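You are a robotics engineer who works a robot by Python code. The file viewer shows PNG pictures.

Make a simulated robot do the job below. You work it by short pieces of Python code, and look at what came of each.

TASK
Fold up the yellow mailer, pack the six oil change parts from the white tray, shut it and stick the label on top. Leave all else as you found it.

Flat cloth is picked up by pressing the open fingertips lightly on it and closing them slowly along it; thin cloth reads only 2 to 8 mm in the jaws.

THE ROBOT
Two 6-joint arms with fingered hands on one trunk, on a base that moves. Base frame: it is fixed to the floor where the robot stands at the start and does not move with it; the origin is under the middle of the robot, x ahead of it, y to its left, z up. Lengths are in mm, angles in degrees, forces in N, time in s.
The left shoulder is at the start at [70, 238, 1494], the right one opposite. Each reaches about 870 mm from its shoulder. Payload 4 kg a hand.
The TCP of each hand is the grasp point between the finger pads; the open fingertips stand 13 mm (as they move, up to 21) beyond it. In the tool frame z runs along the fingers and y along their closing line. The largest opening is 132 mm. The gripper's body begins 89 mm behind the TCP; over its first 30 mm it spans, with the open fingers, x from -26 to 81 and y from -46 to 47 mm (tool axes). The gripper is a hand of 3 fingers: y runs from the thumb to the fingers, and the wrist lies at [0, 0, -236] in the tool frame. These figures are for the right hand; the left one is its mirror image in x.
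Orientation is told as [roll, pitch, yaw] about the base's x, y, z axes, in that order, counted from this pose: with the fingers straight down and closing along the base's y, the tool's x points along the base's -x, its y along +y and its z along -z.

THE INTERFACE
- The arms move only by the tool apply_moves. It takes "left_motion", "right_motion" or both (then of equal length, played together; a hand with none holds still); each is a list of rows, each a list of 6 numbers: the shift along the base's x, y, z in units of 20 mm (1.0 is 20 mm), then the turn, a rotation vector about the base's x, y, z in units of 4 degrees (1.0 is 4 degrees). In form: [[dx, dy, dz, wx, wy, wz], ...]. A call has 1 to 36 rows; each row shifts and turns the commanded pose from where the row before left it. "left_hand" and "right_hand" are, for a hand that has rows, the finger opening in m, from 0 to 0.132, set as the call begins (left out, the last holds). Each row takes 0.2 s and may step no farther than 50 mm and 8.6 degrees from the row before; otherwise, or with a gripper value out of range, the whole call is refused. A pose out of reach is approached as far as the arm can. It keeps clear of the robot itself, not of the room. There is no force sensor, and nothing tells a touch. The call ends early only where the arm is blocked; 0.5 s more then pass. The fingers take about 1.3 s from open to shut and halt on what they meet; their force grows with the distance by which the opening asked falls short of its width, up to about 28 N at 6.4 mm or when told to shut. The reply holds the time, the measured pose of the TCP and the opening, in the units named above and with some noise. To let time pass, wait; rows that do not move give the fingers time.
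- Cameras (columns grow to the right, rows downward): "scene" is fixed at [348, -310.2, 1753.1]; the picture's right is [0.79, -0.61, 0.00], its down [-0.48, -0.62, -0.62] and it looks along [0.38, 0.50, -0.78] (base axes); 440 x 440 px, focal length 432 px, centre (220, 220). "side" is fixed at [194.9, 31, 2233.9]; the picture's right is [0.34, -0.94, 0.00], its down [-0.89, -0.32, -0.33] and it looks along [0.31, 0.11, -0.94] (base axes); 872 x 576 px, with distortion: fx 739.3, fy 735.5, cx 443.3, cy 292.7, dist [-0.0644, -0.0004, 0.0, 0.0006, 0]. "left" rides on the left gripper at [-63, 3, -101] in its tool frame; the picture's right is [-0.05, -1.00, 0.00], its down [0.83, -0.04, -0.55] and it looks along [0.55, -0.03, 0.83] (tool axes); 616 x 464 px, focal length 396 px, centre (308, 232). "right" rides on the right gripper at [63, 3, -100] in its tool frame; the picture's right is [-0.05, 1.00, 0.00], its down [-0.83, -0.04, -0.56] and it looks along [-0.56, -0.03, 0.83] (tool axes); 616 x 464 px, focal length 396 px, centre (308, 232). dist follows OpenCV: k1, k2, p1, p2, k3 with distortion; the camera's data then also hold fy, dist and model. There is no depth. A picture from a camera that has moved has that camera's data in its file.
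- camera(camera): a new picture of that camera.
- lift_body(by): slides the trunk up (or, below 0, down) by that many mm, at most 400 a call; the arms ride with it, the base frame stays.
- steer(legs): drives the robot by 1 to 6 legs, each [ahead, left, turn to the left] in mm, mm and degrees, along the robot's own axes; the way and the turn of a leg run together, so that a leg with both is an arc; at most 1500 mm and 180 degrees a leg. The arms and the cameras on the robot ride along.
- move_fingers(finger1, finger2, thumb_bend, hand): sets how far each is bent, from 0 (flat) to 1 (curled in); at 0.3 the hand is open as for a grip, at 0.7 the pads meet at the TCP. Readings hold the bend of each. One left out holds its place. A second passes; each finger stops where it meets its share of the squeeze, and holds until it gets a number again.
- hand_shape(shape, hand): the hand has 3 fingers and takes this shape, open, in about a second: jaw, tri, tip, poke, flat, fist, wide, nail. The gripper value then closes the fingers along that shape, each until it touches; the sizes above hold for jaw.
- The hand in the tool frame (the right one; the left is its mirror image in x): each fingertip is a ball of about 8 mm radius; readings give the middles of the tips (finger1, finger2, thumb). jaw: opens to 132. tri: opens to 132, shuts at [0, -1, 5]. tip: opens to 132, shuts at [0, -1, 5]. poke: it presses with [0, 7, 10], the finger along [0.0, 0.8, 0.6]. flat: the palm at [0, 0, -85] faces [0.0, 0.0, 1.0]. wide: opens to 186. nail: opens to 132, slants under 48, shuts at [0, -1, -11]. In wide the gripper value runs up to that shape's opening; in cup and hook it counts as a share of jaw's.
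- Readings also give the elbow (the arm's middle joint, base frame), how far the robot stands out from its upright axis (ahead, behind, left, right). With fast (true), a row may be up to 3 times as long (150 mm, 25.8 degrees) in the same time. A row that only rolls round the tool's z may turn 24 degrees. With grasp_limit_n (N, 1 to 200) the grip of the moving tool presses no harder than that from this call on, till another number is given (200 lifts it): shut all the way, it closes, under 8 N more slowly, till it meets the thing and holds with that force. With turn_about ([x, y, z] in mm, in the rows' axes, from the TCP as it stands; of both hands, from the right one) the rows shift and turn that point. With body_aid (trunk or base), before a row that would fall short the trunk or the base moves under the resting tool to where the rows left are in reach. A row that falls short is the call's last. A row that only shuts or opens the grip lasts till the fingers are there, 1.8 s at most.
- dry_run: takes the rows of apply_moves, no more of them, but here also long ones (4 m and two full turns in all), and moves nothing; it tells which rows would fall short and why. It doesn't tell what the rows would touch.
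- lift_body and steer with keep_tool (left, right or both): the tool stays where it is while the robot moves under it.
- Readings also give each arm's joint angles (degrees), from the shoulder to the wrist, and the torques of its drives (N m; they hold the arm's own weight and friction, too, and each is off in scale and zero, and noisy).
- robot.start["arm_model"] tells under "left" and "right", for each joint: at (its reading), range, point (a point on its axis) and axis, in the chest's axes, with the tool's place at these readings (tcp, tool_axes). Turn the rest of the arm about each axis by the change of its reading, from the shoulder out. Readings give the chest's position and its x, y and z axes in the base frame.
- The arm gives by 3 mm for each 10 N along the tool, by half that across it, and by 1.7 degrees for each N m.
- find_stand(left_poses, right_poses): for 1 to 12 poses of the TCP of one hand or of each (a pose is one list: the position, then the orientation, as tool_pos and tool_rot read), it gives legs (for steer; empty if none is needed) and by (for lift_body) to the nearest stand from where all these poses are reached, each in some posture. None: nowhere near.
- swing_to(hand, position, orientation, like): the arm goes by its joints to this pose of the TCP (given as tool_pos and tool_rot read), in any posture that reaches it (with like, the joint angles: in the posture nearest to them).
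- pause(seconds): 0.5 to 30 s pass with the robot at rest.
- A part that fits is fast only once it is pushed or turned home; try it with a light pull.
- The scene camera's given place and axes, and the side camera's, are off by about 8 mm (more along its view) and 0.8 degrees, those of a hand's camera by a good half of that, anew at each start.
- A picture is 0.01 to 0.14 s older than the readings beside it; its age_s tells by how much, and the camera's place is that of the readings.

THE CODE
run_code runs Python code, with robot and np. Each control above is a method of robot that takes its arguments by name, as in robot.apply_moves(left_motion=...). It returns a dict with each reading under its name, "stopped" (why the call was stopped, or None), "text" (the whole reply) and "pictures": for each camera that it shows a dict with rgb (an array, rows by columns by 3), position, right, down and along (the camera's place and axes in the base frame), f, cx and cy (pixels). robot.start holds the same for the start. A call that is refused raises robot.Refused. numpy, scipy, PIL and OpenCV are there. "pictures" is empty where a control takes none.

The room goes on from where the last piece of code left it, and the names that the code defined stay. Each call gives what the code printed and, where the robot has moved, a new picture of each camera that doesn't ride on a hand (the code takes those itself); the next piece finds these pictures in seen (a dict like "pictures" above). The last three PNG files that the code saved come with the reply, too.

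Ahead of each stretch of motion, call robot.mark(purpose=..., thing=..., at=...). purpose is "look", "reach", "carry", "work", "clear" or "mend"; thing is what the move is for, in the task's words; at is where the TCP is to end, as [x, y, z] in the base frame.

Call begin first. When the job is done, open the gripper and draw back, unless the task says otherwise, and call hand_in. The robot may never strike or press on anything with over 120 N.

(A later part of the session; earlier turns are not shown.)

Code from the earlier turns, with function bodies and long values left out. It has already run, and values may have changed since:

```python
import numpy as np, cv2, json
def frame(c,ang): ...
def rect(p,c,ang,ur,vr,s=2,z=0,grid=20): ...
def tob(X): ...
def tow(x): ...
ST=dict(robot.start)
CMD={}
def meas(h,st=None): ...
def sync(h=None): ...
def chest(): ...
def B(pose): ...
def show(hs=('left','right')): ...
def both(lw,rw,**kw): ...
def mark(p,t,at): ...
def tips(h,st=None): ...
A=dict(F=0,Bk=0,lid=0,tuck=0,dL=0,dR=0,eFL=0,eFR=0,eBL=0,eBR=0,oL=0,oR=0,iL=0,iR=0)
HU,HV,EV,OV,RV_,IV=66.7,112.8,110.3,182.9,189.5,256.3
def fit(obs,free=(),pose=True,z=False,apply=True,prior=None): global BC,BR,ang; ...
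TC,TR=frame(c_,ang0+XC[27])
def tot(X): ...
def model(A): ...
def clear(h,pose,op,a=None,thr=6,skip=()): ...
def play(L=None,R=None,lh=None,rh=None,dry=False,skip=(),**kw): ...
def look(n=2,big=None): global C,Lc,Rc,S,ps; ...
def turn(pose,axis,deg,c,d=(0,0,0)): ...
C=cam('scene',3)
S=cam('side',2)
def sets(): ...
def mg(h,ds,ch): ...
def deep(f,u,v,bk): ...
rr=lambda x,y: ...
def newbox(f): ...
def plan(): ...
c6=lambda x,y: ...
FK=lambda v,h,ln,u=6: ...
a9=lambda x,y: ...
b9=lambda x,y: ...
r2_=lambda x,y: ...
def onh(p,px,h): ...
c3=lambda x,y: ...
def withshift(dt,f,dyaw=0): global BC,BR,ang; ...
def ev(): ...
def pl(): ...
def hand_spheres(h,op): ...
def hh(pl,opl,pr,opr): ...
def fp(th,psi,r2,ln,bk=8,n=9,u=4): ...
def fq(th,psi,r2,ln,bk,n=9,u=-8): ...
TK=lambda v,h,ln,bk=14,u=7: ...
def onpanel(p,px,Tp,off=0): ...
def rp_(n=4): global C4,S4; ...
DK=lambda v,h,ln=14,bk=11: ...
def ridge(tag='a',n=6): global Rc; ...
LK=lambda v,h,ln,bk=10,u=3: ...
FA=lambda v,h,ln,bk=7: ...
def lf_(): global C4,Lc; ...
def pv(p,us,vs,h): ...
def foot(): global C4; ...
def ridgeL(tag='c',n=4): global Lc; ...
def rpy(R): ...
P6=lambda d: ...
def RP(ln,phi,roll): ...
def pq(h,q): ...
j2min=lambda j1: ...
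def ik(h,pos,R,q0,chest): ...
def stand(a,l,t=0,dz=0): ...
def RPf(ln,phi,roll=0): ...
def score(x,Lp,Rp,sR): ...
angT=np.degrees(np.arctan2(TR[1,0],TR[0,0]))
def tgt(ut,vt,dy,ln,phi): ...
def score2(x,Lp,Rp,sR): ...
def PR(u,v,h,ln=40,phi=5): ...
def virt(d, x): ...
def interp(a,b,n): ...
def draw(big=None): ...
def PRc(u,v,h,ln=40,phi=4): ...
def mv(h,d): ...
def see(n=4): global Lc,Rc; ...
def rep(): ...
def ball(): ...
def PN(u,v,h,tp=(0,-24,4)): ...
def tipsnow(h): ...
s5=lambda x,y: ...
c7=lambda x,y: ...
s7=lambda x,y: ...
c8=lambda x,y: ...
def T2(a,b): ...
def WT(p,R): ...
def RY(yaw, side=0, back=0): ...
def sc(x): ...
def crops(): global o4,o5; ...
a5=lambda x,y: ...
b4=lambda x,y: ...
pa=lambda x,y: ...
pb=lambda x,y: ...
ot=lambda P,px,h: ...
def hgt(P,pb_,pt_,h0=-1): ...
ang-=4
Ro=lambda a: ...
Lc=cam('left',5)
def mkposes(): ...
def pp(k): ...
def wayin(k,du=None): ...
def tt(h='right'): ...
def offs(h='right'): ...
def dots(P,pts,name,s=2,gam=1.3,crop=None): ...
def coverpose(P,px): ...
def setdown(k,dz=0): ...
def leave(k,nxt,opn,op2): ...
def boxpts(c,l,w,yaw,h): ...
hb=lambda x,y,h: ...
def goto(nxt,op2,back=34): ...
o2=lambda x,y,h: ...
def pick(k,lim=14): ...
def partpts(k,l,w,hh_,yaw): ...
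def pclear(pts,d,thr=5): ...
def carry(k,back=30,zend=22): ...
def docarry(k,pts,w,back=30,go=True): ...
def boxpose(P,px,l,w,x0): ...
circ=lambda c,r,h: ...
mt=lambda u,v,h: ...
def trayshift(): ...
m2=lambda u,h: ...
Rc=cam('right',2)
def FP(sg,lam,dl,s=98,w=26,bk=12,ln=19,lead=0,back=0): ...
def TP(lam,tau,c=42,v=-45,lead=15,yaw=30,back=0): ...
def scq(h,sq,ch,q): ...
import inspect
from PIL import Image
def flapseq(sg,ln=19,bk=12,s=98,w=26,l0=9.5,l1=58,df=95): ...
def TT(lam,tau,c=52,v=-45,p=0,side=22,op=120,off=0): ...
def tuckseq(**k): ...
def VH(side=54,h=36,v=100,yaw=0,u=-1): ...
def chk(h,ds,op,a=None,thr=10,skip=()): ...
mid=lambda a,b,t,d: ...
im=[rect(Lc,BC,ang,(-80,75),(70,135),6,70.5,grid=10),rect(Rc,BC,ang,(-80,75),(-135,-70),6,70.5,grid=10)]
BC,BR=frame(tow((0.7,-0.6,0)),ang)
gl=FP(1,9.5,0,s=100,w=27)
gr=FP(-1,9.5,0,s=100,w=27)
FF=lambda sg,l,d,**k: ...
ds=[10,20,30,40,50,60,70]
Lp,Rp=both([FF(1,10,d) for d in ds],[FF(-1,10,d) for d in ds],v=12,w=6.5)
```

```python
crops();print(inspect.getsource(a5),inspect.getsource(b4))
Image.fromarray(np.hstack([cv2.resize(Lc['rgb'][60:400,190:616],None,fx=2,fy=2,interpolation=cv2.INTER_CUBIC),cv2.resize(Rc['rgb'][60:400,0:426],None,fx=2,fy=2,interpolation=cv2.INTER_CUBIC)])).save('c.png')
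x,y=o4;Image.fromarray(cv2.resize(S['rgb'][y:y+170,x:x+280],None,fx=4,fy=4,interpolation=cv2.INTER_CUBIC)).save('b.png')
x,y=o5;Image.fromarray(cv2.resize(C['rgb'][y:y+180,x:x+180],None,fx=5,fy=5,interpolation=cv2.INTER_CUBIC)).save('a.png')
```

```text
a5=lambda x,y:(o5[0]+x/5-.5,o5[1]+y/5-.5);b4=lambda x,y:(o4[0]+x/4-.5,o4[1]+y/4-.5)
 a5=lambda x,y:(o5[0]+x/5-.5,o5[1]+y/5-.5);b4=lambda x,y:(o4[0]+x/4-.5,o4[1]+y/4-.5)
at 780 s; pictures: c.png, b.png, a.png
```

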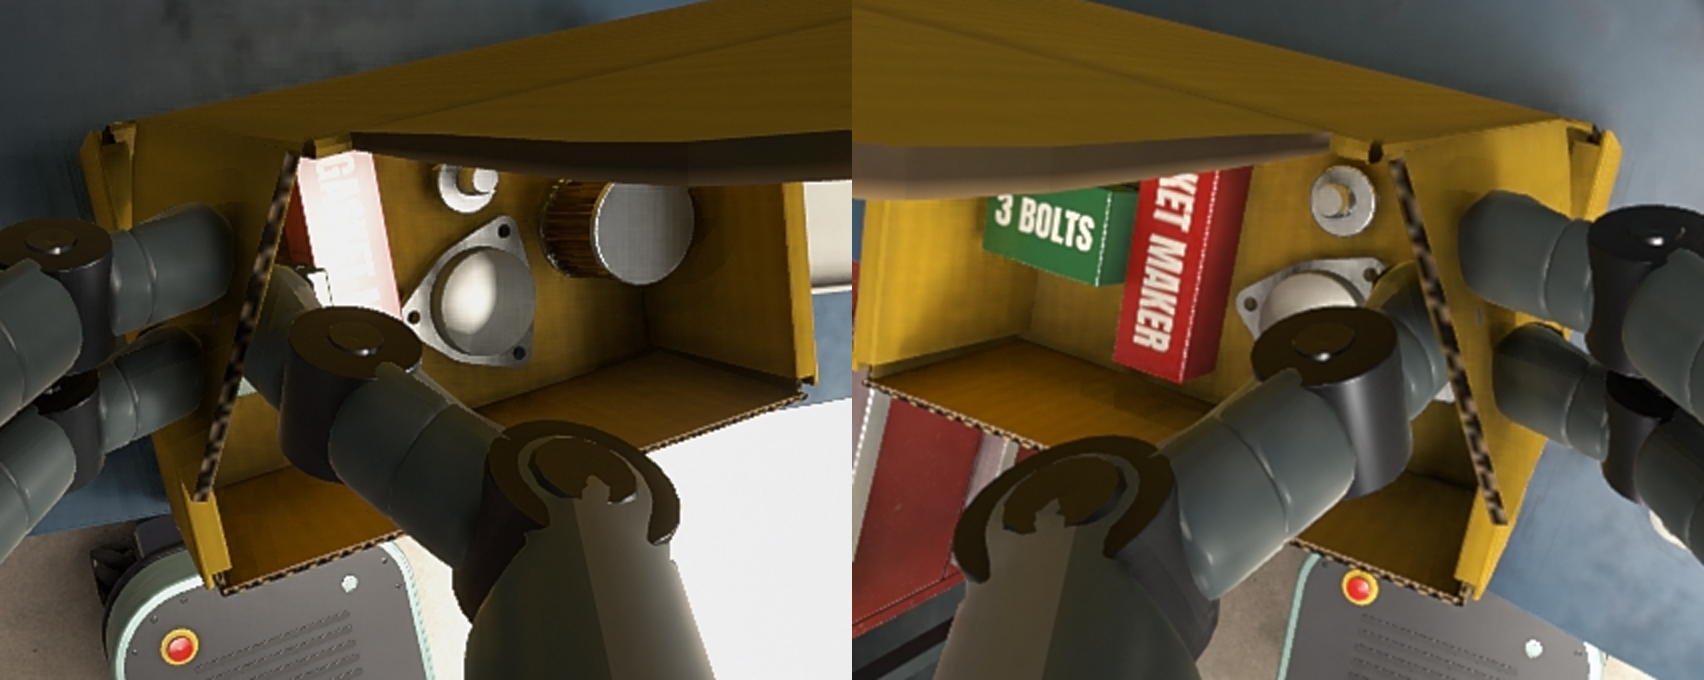

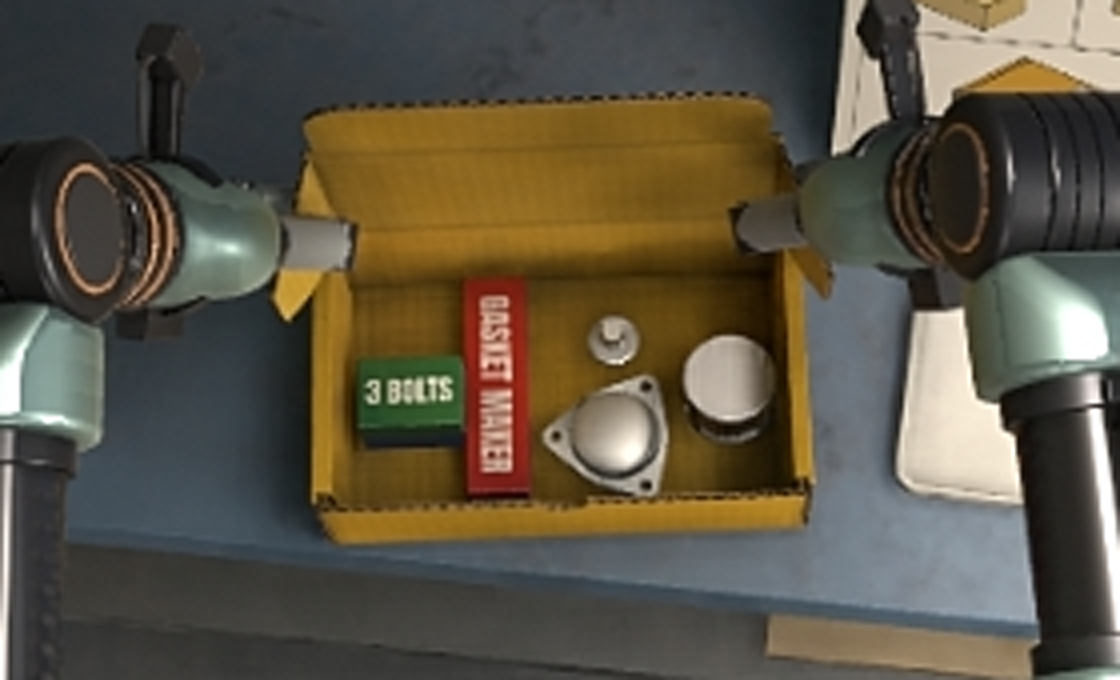

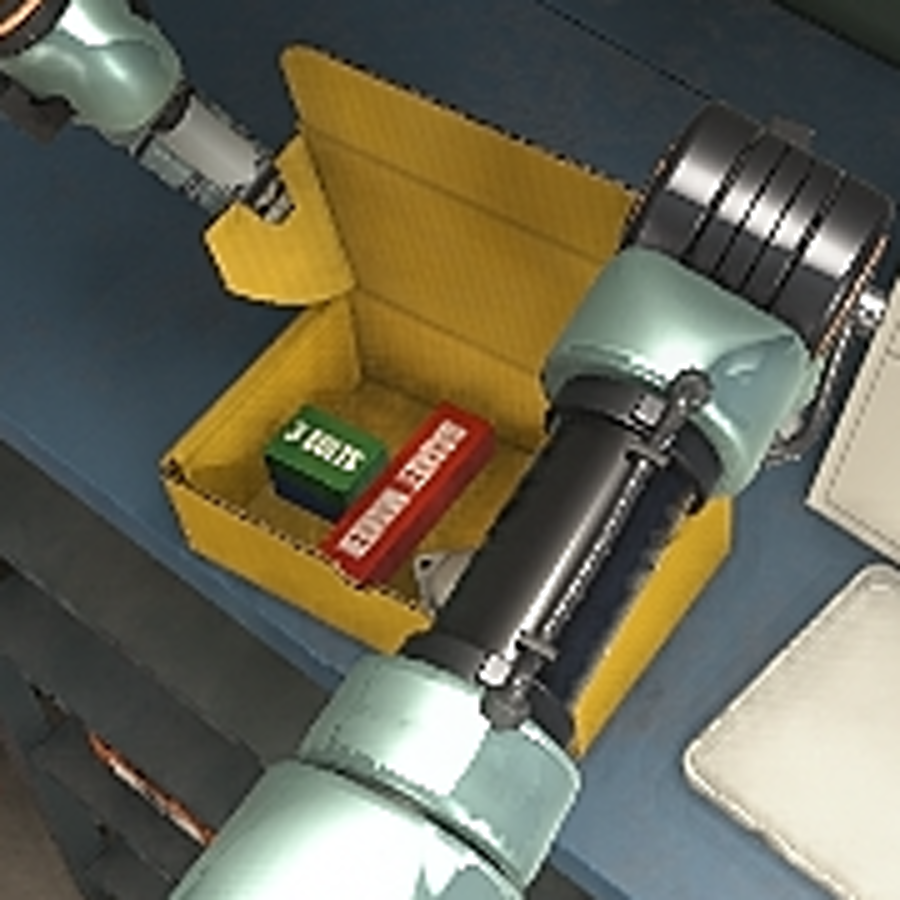

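```python
l2=lambda x,y:(190+x/2-.25,60+y/2-.25);r2=lambda x,y:((x-852)/2-.25,60+y/2-.25)
old=(BC.copy(),BR.copy(),ang)
obs=[(S,'F',(-136.2,EV),b4(322,502)),(S,'F',(-136.2,-EV),b4(806,493)),(S,'lid',(264.5,102),b4(308,152)),(S,'dL',(237.6,162),b4(273,300)),(S,'dL',(192.9,162),b4(289,321)),(S,'dR',(237.6,-162),b4(834,278)),(S,'dR',(192.9,-162),b4(829,297)),
(Lc,'F',(-136.2,EV,-1),l2(222,592)),(Lc,'F',(-136.2,-EV,-1),l2(805,395)),(Lc,'dL',(259,102,-1),l2(295,155)),(Lc,'dL',(237.6,162,-1),l2(203,498)),
(Rc,'F',(-136.2,-EV,-1),r2(1463,601)),(Rc,'F',(-136.2,EV,-1),r2(868,382)),(Rc,'dR',(259,-102,-1),r2(1398,160)),(Rc,'dR',(237.6,-162,-1),r2(1500,522)),
(C,'dL',(237.6,162),a5(204,236)),(C,'F',(-136.2,EV),a5(167,473)),(C,'base',(-HU,HV),a5(190,552))]
fit(obs,('lid','dL','dR'));draw();print(tot(BC),ang-angT)
for h,k in(('left','dL'),('right','dR')):
    M=model(A)[1][k];t=tips(h);print(h,((t-M[:3,3])@M[:3,:3]-[135.8,102*(1 if k=='dL' else -1),0]).round(1),(M[:3,:3].T@B(meas(h))[1]).round(2))
```

```text
F (-136.2, 110.3) [0.1 1.1]; F (-136.2, -110.3) [ 0.  -1.7]; lid (264.5, 102) [-1.  2.]; dL (237.6, 162) [0.1 1.1]; dL (192.9, 162) [-0.4  0.9]; dR (237.6, -162) [-0.7  0.4]; dR (192.9, -162) [-0.6  0.8]; F (-136.2, 110.3, -1) [ 2.3 -1.2]; F (-136.2, -110.3, -1) [ 5.7 -3.5]; dL (259, 102, -1) [-1.6 -1. ]; dL (237.6, 162, -1) [-0.   2.7]; F (-136.2, -110.3, -1) [-0.3  0.6]; F (-136.2, 110.3, -1) [-2.8 -0.6]; dR (259, -102, -1) [ 0.4 -0.1]; dR (237.6, -162, -1) [0.3 1.5]; dL (237.6, 162) [-0.5  0.7]; F (-136.2, 110.3) [-0.4 -0.8]; base (-66.7, 112.8) [ 1.  -1.2]; 
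shift [-3.5  1.5 -1.  -0. ] {'lid': 9.5, 'dL': 72.6, 'dR': 70.3}
[ -82.1 -164.7   -0. ] 8.598953394968234
left [[102.8  15.3  -7.7]
 [ 94.6  38.5  -8.5]
 [102.   25.5   6.1]] [[-0.3 -0.3 -0.9]
 [ 0.9  0.1 -0.3]
 [ 0.1 -1.   0.2]]
right [[102.6 -13.7  -7.9]
 [ 94.4 -36.   -7.5]
 [102.8 -24.2   6.4]] [[ 0.3 -0.3 -0.9]
 [ 0.9 -0.1  0.3]
 [-0.1 -1.   0.2]]
at 780 s; pictures: a.png, b.png, c.png
```

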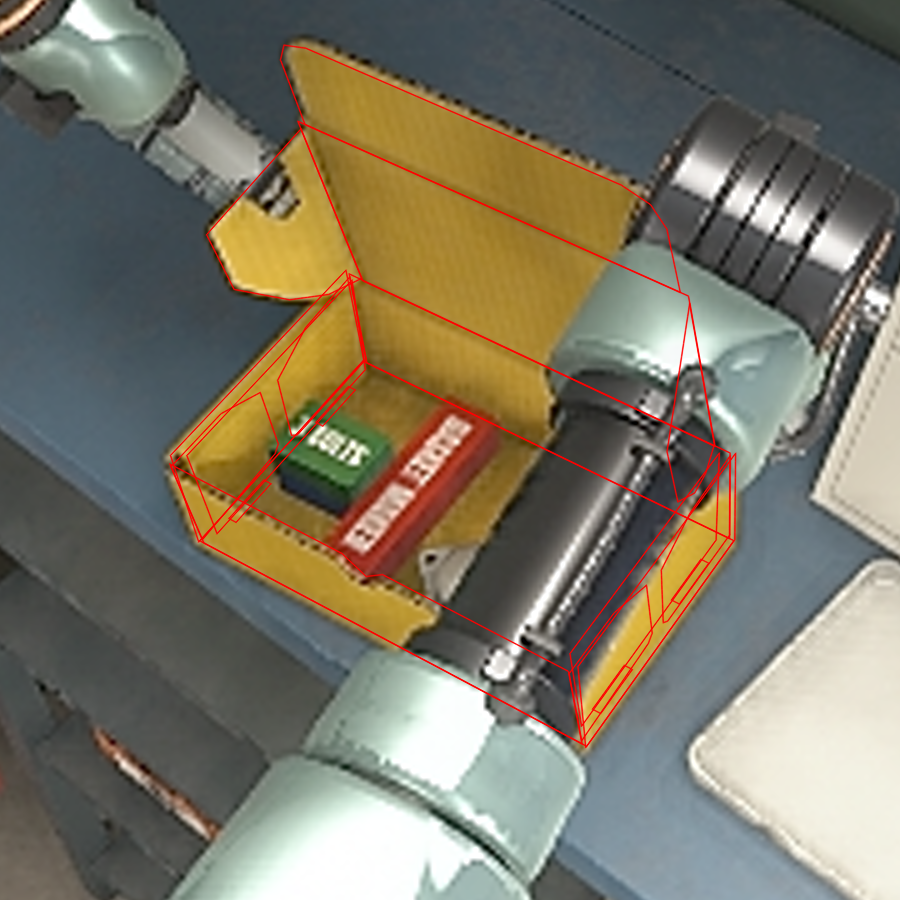

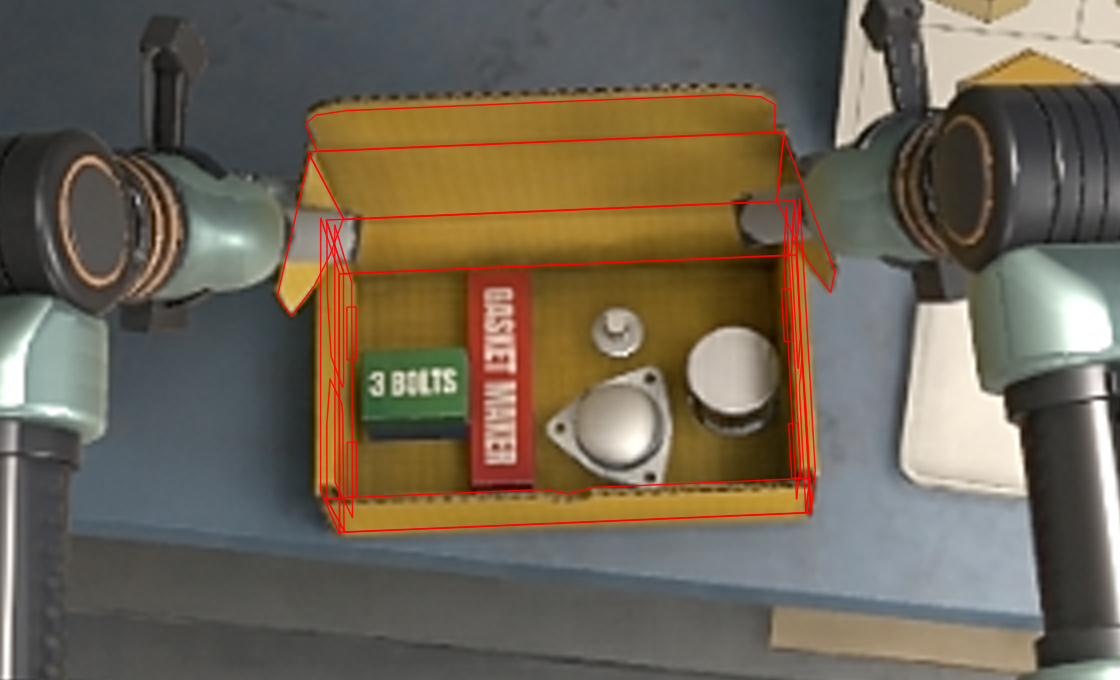

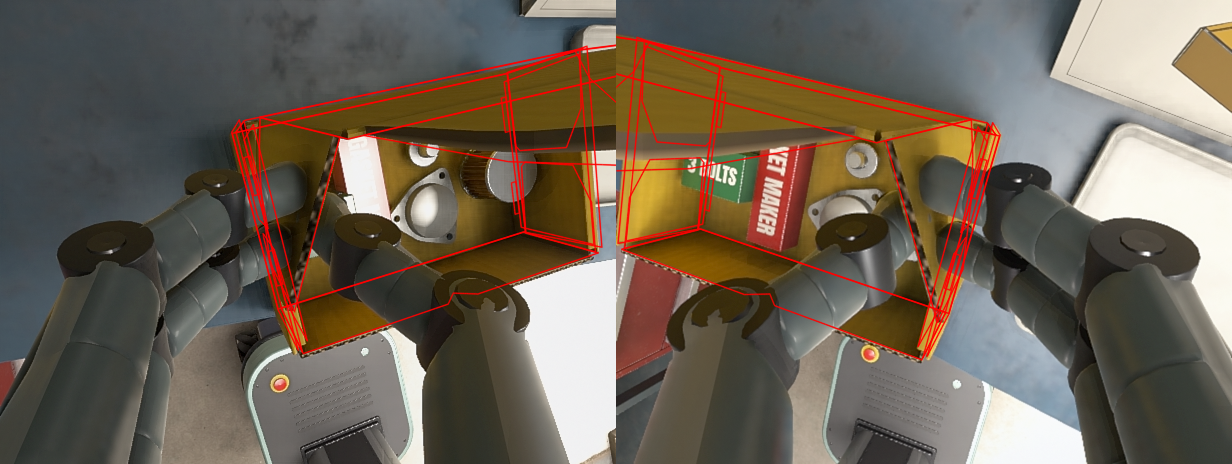

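```python
def FF(sg,l,d,bk=13,ln=19,lead=None,back=0,dv=0):
    p=FP(sg,l,d,s=100,w=26,bk=bk,ln=ln,lead=d/7 if lead is None else lead,back=back);return p[0]+BR@np.array([0,dv,0.]),p[1]
for h,sg,d in(('left',1,72.6),('right',-1,70.3)):print(B(FF(sg,9.5,d,bk=12))[0],B(meas(h))[0],B(CMD[h])[0])
ds=[80,88,95]
Lp,Rp=both([FF(1,10,d) for d in ds],[FF(-1,10,d) for d in ds],v=10,w=6)
play(Lp,Rp);show();print(tips('left').round(1),tips('right').round(1));A.update(lid=10,dL=95,dR=95);look(2)
```

```text
[ 24.6 112.  167.2] [ 24.3 113.1 168. ] [ 24.8 112.4 166.8]
[  25.  -113.   167.3] [  27.  -115.1  167.9] [  28.7 -114.5  166.8]
left box pos [ 20.9 102.5 169. ] meas-cmd [-1.4  0.5  2.5] rot dev [ 0.4  0.  -0. ] w 0.0 wide q [33.2, -6.9, 0.0, 65.6, 12.3, -76.1, 106.6] tq [13.65, 0.15, -0.1, 6.37, -0.1, -0.01, 0.18]
right box pos [  20.9 -101.5  169.5] meas-cmd [-1.3  0.5  3. ] rot dev [-0.1 -0.1 -0.2] w 0.0 wide q [31.8, -8.1, 0.0, 67.6, 10.3, -75.8, 109.3] tq [13.37, -0.19, -0.24, 4.88, -0.31, -0.03, 0.26]
[[ 32.7 108.6 167.3]
 [ 10.1 106.1 157.9]
 [ 24.9  92.7 167.8]] [[  32.5 -105.3  169.3]
 [  10.3 -102.5  159.1]
 [  25.4  -90.5  170.2]]
at 781 s; pictures: scene, side, a.png, b.png, c.png
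```

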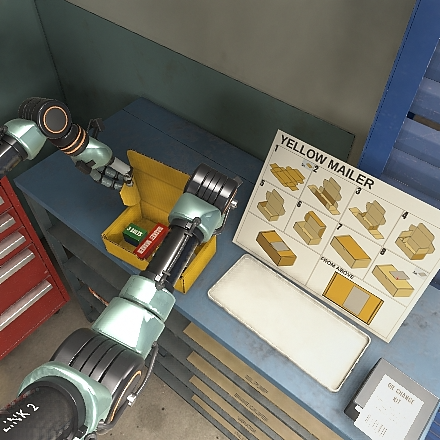

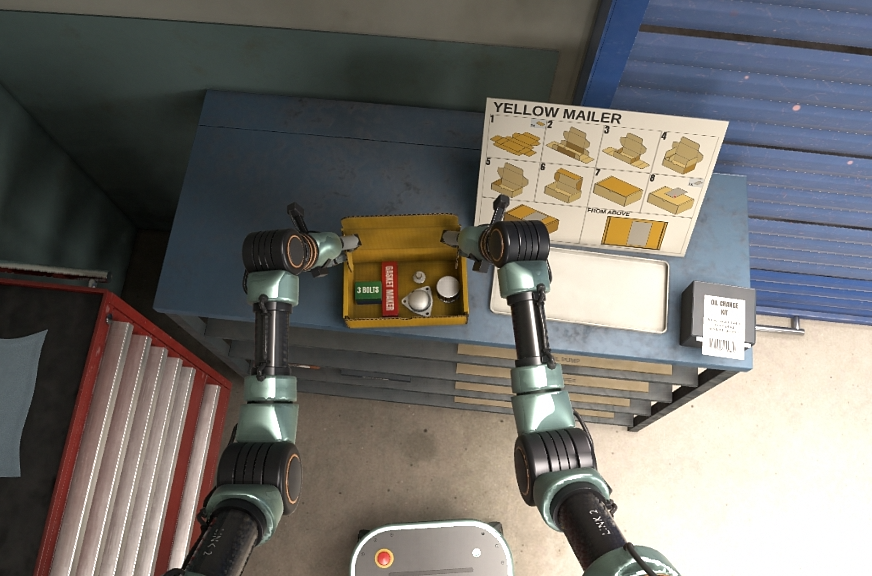

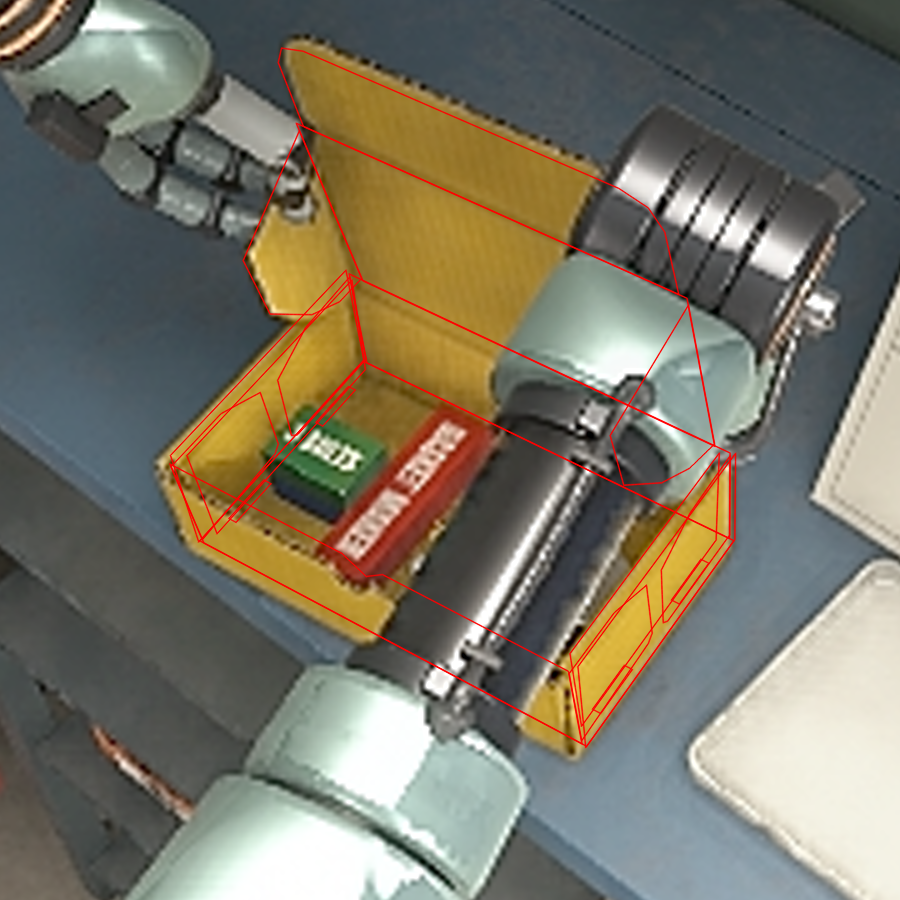

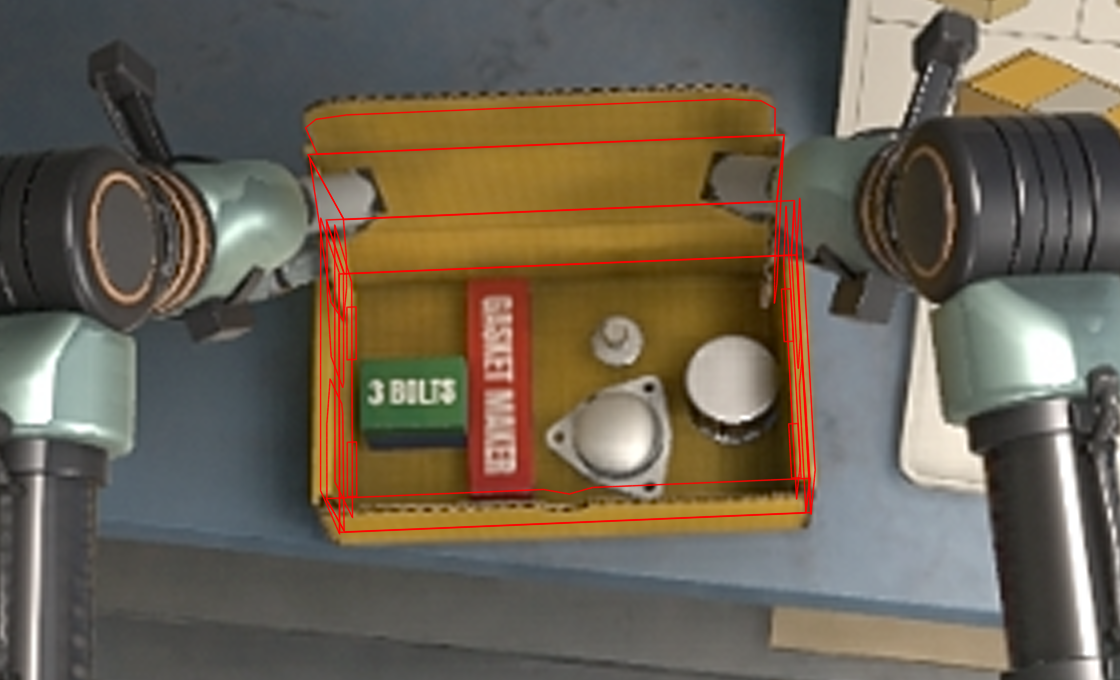

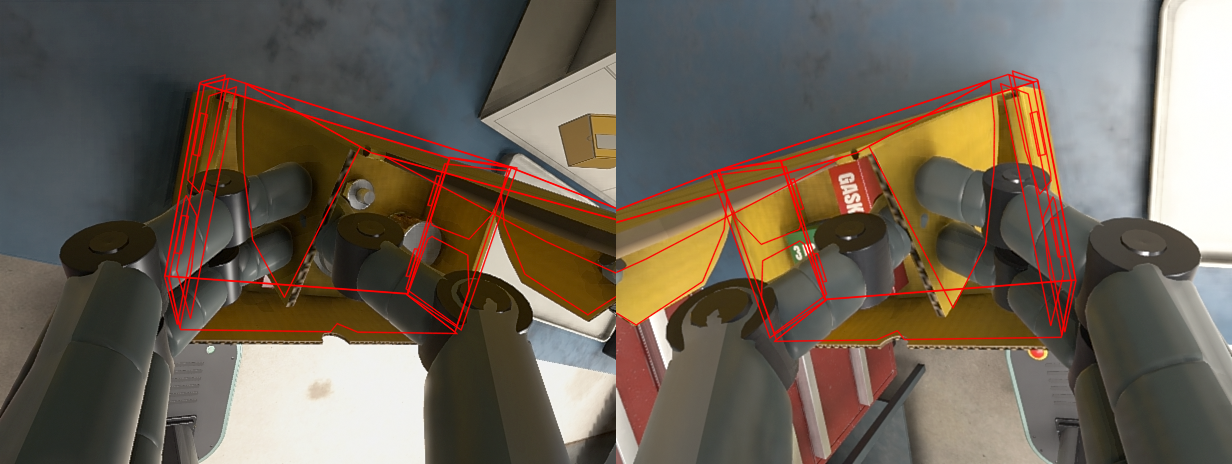

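```python
def raw(lbox=(0,0,616,464),rbox=(0,0,616,464),k=1.5):
    crops();rz=lambda im,k:cv2.resize(im,None,fx=k,fy=k,interpolation=cv2.INTER_CUBIC)
    x,y=o5;Image.fromarray(rz(C['rgb'][y:y+180,x:x+180],5)).save('a.png')
    x,y=o4;Image.fromarray(rz(S['rgb'][y:y+170,x:x+280],4)).save('b.png')
    a=rz(Lc['rgb'][lbox[1]:lbox[3],lbox[0]:lbox[2]],k);b=rz(Rc['rgb'][rbox[1]:rbox[3],rbox[0]:rbox[2]],k)
    Image.fromarray(np.hstack([a,b])).save('c.png')
    global l2,r2
    w=a.shape[1];l2=lambda x,y:(lbox[0]+(x+.5)/k-.5,lbox[1]+(y+.5)/k-.5);r2=lambda x,y:(rbox[0]+(x-w+.5)/k-.5,rbox[1]+(y+.5)/k-.5)
raw((130,60,560,380),(56,60,486,380),2)
```

```text
at 781 s; pictures: a.png, b.png, c.png
```

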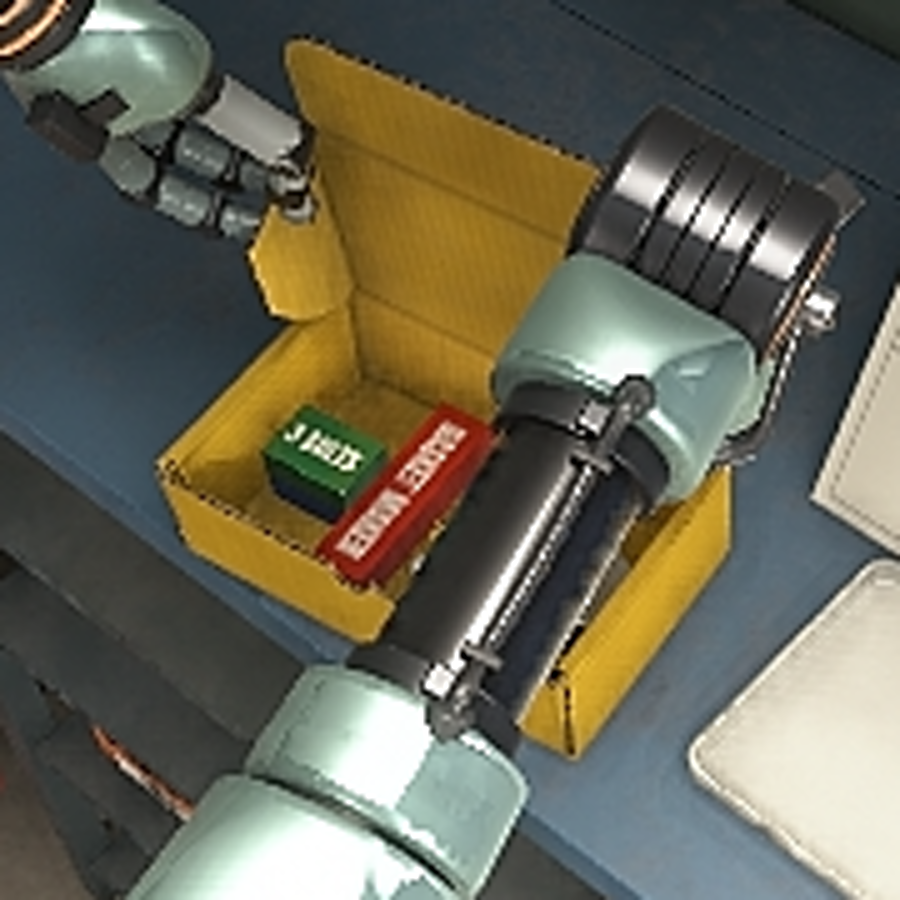

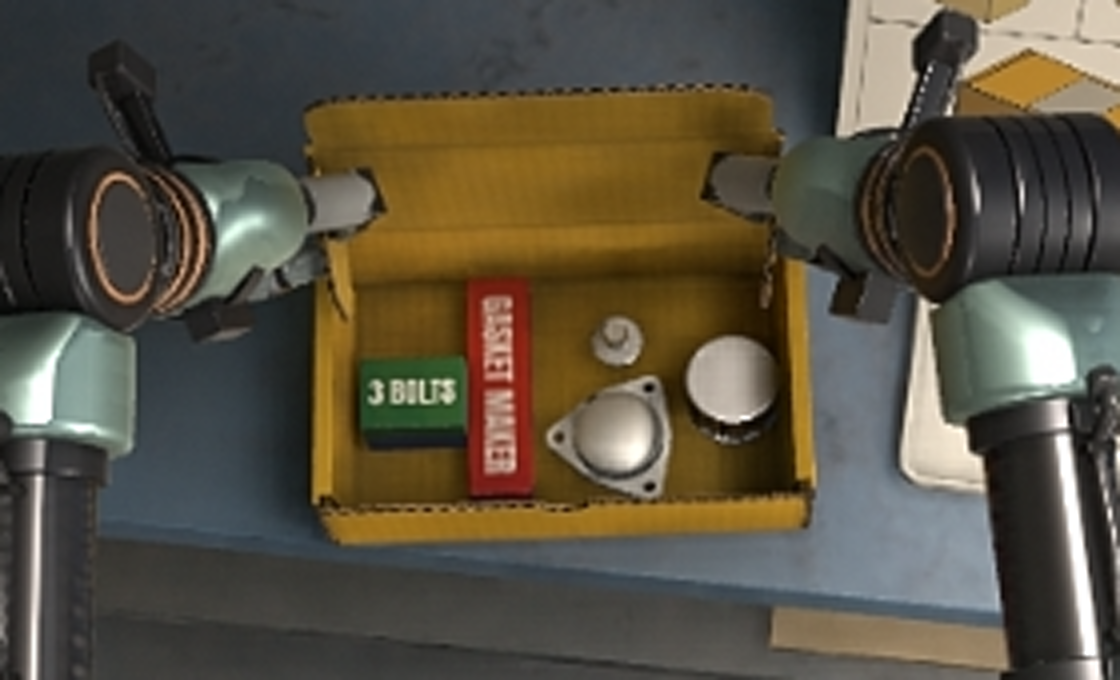

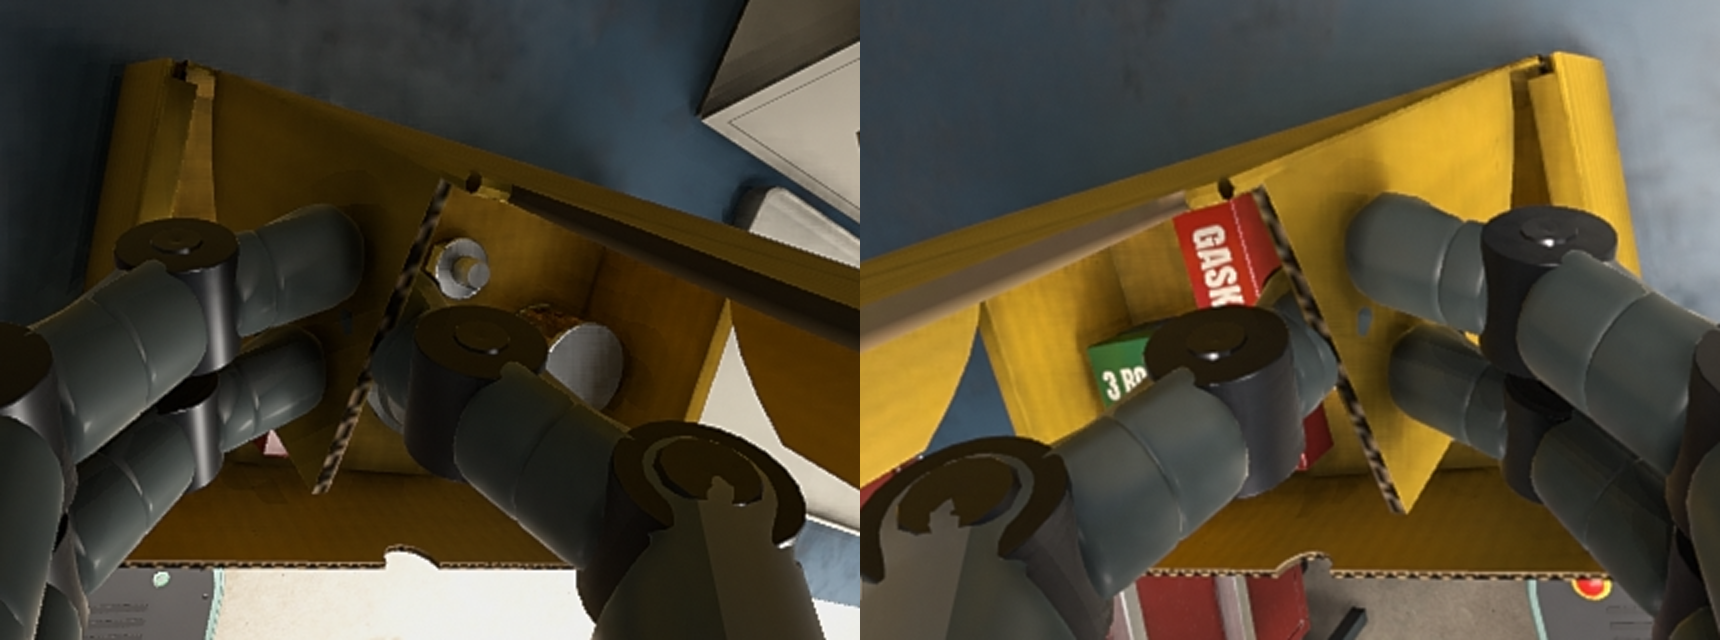

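```python
obs=[(S,'F',(-136.2,EV),b4(322,503)),(S,'F',(-136.2,-EV),b4(808,494)),(S,'lid',(264.5,102),b4(306,148)),(S,'lid',(264.5,-102),b4(781,130)),(S,'dL',(192.9,162),b4(346,319)),(S,'dR',(192.9,-162),b4(764,307)),
(Lc,'dL',(259,102,-1),l2(446,182)),(Lc,'dL',(237.6,162,-1),l2(318,492)),(Lc,'Bk',(136.2,EV,-1),l2(180,64)),(Lc,'F',(-136.2,11.2,-1),l2(388,565)),
(Rc,'dR',(259,-102,-1),r2(1258,190)),(Rc,'dR',(237.6,-162,-1),r2(1400,514)),(Rc,'Bk',(136.2,-EV,-1),r2(1546,61)),(Rc,'F',(-136.2,-11.2,-1),r2(1328,574)),
(C,'dL',(237.6,162),a5(248,255)),(C,'F',(-136.2,EV),a5(163,468)),(C,'base',(-HU,HV),a5(188,548)),(C,'F',(-136.2,-EV),a5(562,678)),(C,'base',(-HU,-HV),a5(574,757))]
fit(obs,('lid','dL','dR'));draw();print(tot(BC),ang-angT)
for h,k in(('left','dL'),('right','dR')):
    M=model(A)[1][k];t=tips(h);print(h,((t-M[:3,3])@M[:3,:3]-[135.8,102*(1 if k=='dL' else -1),0]).round(1),(M[:3,:3].T@B(meas(h))[1]).round(2))
print(tot(tow(np.array([[-68,114,0],[-68,-114,0],[68,-114,0]]))))
```

```text
F (-136.2, 110.3) [0.4 2.4]; F (-136.2, -110.3) [ 0.  -0.1]; lid (264.5, 102) [-0.1  2. ]; lid (264.5, -102) [0.3 1.9]; dL (192.9, 162) [0.3 2.1]; dR (192.9, -162) [0.3 1. ]; dL (259, 102, -1) [ 1.2 -0.5]; dL (237.6, 162, -1) [0.1 1.4]; Bk (136.2, 110.3, -1) [ 5.4 -3. ]; F (-136.2, 11.2, -1) [ 1.8 -0.6]; dR (259, -102, -1) [-1.6  0. ]; dR (237.6, -162, -1) [-0.2  3.8]; Bk (136.2, -110.3, -1) [-6.3 -2.2]; F (-136.2, -11.2, -1) [-0.3  3.1]; dL (237.6, 162) [-1.1  1.1]; F (-136.2, 110.3) [-0.9  0.9]; base (-66.7, 112.8) [0.2 0.2]; F (-136.2, -110.3) [-1.   0.9]; base (-66.7, -112.8) [0.4 0. ]; 
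shift [-6.9  1.1 -0.2 -0. ] {'lid': 7.5, 'dL': 98.1, 'dR': 98.2}
[ -89.  -164.7   -0. ] 8.42857876006105
left [[100.9  13.5  -7.6]
 [ 94.6  37.2  -8.4]
 [102.4  23.3   7. ]] [[-0.1 -0.4 -0.9]
 [ 1.   0.1 -0.2]
 [ 0.2 -0.9  0.3]]
right [[102.9 -12.9  -6.2]
 [ 95.7 -36.4  -6.8]
 [104.7 -22.    7.5]] [[ 0.1 -0.4 -0.9]
 [ 1.  -0.1  0.2]
 [-0.2 -0.9  0.3]]
[[-173.   -61.9   -0. ]
 [-139.6 -287.4   -0. ]
 [  -5.1 -267.5   -0. ]]
at 781 s; pictures: a.png, b.png, c.png
```

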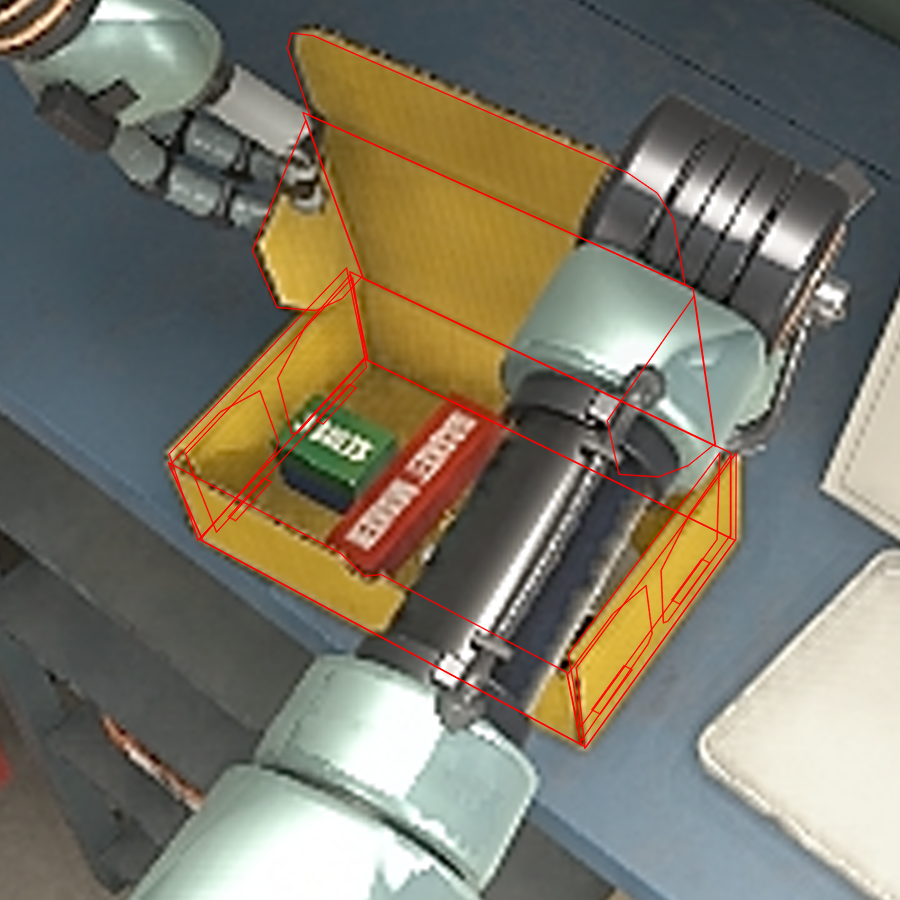

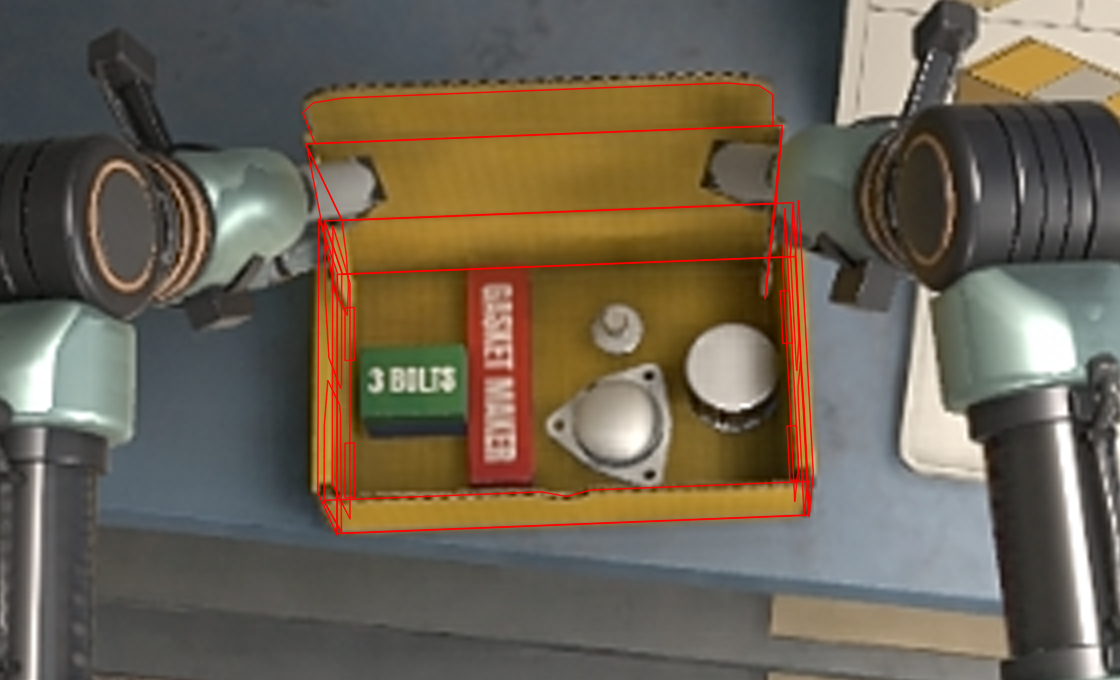

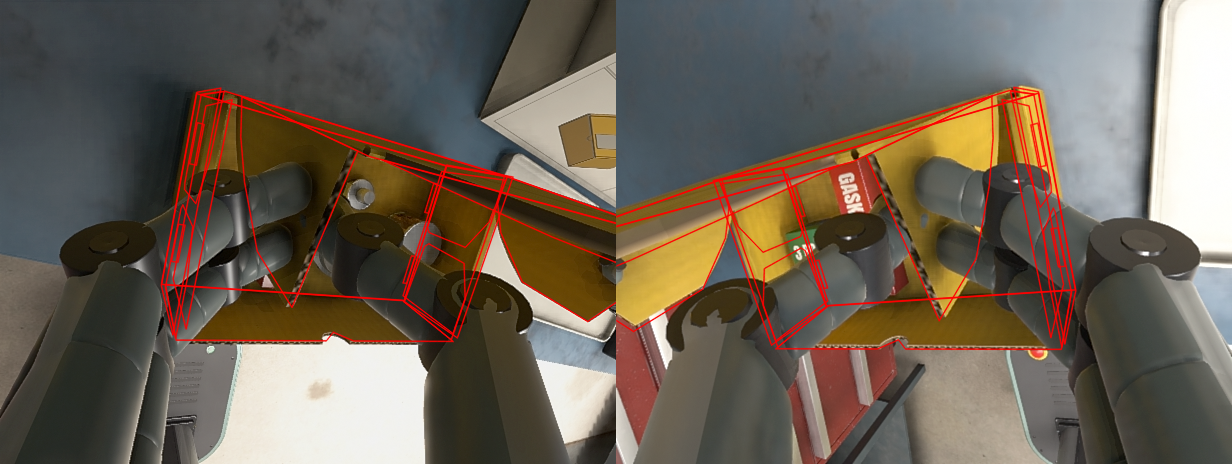

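```python
L0,R0=CMD['left'],CMD['right']
def tilt(p,a,f):return turn(p,(0,-1,0),a,(66.7,0,69.1),(11*f,0,-2.5*min(1,f*2)))
aa=[6,12,18,24,30,36,42,47,51]
Lw=[tilt(L0,a,min(1,a/30)) for a in aa];Rw=[tilt(R0,a,min(1,a/30)) for a in aa]
Lp,Rp=both(Lw,Rw,v=14,w=5);print(len(Lp));play(Lp,Rp,dry=True)
print(scq('left',Lw,chest(),np.array(ST['left_joint angles'])),scq('right',Rw,chest(),np.array(ST['right_joint angles'])))
print(withshift(TR.T@BR@np.array([11,0,0.]),lambda:(clear('right',Rw[-1],2,{'lid':58.5},thr=12,skip=('dR',)),clear('left',Lw[-1],2,{'lid':58.5},thr=12,skip=('dL',)))))
```

```text
12
left room {}
right room {'tray': (35, 'B1', 11)}
left rows 12 ik err 0.0 margin 2 maxstep 27 end q [  4.  -6.   0.  67.  94. -17.   9.] []
right rows 12 ik err 1.0 margin -0 maxstep 30 end q [  3.  -9.   0.  68.  95. -15.   6.] []
right hand would fall short: row 5, 6, 7, 8, 9, 10, 11, 12 (row 5: the arm would meet the robot's body; short by 8.0 mm and 5.0 degrees; another posture of the arm reaches the last pose; with body_aid the robot looks for a place from which the rows are in reach)

([5, 3, 2, 2, 2, 3, 3, 3, 4], array([[ 28.,  -7.,   0.,  71.,  13., -70., 104.],
       [ 22.,  -7.,   0.,  76.,  14., -64., 101.],
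       [ 17.,  -7.,   0.,  79.,  15., -57.,  97.],
       [ 13.,  -8.,   0.,  81.,  17., -49.,  93.],
       [  9.,  -7.,   0.,  81.,  22., -40.,  87.],
       [  6.,  -7.,   0.,  79.,  30., -31.,  77.],
       [  4.,  -7.,   0.,  76.,  45., -23.,  60.],
       [  4.,  -7.,   0.,  71.,  68., -18.,  36.],
       [  4.,  -6.,   0.,  67.,  94., -17.,   9.]])) ([3, 1, 0, 0, 0, 0, 0, 1, 1], array([[ 26.,  -9.,   0.,  73.,  10., -70., 107.],
       [ 21.,  -9.,   0.,  77.,  10., -64., 104.],
       [ 16., -10.,   0.,  80.,  11., -56., 100.],
       [ 11., -10.,   0.,  82.,  13., -48.,  96.],
       [  8., -10.,   0.,  82.,  17., -39.,  90.],
       [  5., -10.,   0.,  80.,  24., -30.,  81.],
       [  3.,  -9.,   0.,  77.,  38., -21.,  65.],
       [  3.,  -9.,   0.,  72.,  64., -16.,  38.],
       [  3.,  -9.,   0.,  68.,  95., -15.,   6.]]))
(['lid:Atip 11', 'eFR:B2 7', 'oR:B2 4', 'iR:Btip 5'], ['lid:Atip 11', 'eFL:B2 7', 'oL:B2 4', 'iL:Btip 4'])
at 781 s; pictures: scene, side
```

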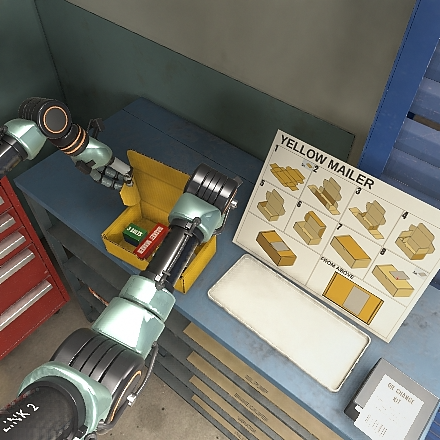

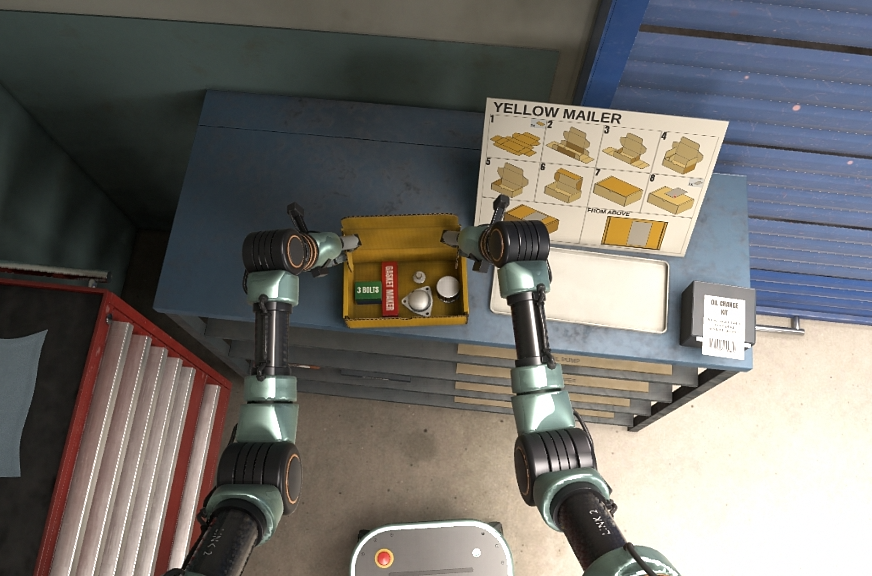

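```python
def tilt(p,a,sg,ex):
    f=min(1,a/20);c=B(p)[0]+B(p)[1]@[0,0,4]
    p=turn(p,(np.cos(np.radians(8)),0,np.sin(np.radians(8))),-sg*ex*f,c)
    p=turn(p,(0,-1,0),a,(66.7,0,69.1),(11*f,0,-2.5*min(1,f*2)))
    return turn(p,(0,0,1),1.3*f,(0,0,0),(0,-3.5*f,0))
aa=[5,10,15,20,25,30,35,39,43,46,49]
Lw=[tilt(L0,a,1,1) for a in aa];Rw=[tilt(R0,a,-1,2.5) for a in aa]
Lp,Rp=both(Lw,Rw,v=12,w=4);print(len(Lp));play(Lp,Rp,dry=True)
print(scq('left',Lw,chest(),np.array(ST['left_joint angles']))[0],scq('right',Rw,chest(),np.array(ST['right_joint angles'])))
```

```text
14
left room {}
right room {'tray': (37, 'B1', 13)}
left rows 14 ik err 0.0 margin 2 maxstep 20 end q [  3.  -7.   0.  69.  82. -17.  22.] []
right rows 14 ik err 0.0 margin 2 maxstep 19 end q [  4.  -6.   0.  69.  82. -19.  22.] []
every row is in reach

[5, 3, 2, 2, 2, 2, 2, 2, 2, 3, 3] ([4, 3, 2, 3, 2, 2, 3, 3, 3, 3, 3], array([[ 28.,  -8.,   0.,  71.,  11., -71., 106.],
       [ 23.,  -8.,   0.,  75.,  13., -66., 103.],
       [ 19.,  -8.,   0.,  77.,  15., -60., 100.],
       [ 16.,  -7.,   0.,  79.,  18., -54.,  96.],
       [ 12.,  -7.,   0.,  80.,  21., -47.,  91.],
       [  9.,  -7.,   0.,  80.,  25., -40.,  85.],
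       [  7.,  -7.,   0.,  79.,  31., -33.,  77.],
       [  5.,  -7.,   0.,  77.,  39., -28.,  68.],
       [  4.,  -7.,   0.,  74.,  52., -23.,  54.],
       [  4.,  -7.,   0.,  72.,  65., -20.,  40.],
       [  4.,  -6.,   0.,  69.,  82., -19.,  22.]]))
at 781 s; pictures: scene, side
```

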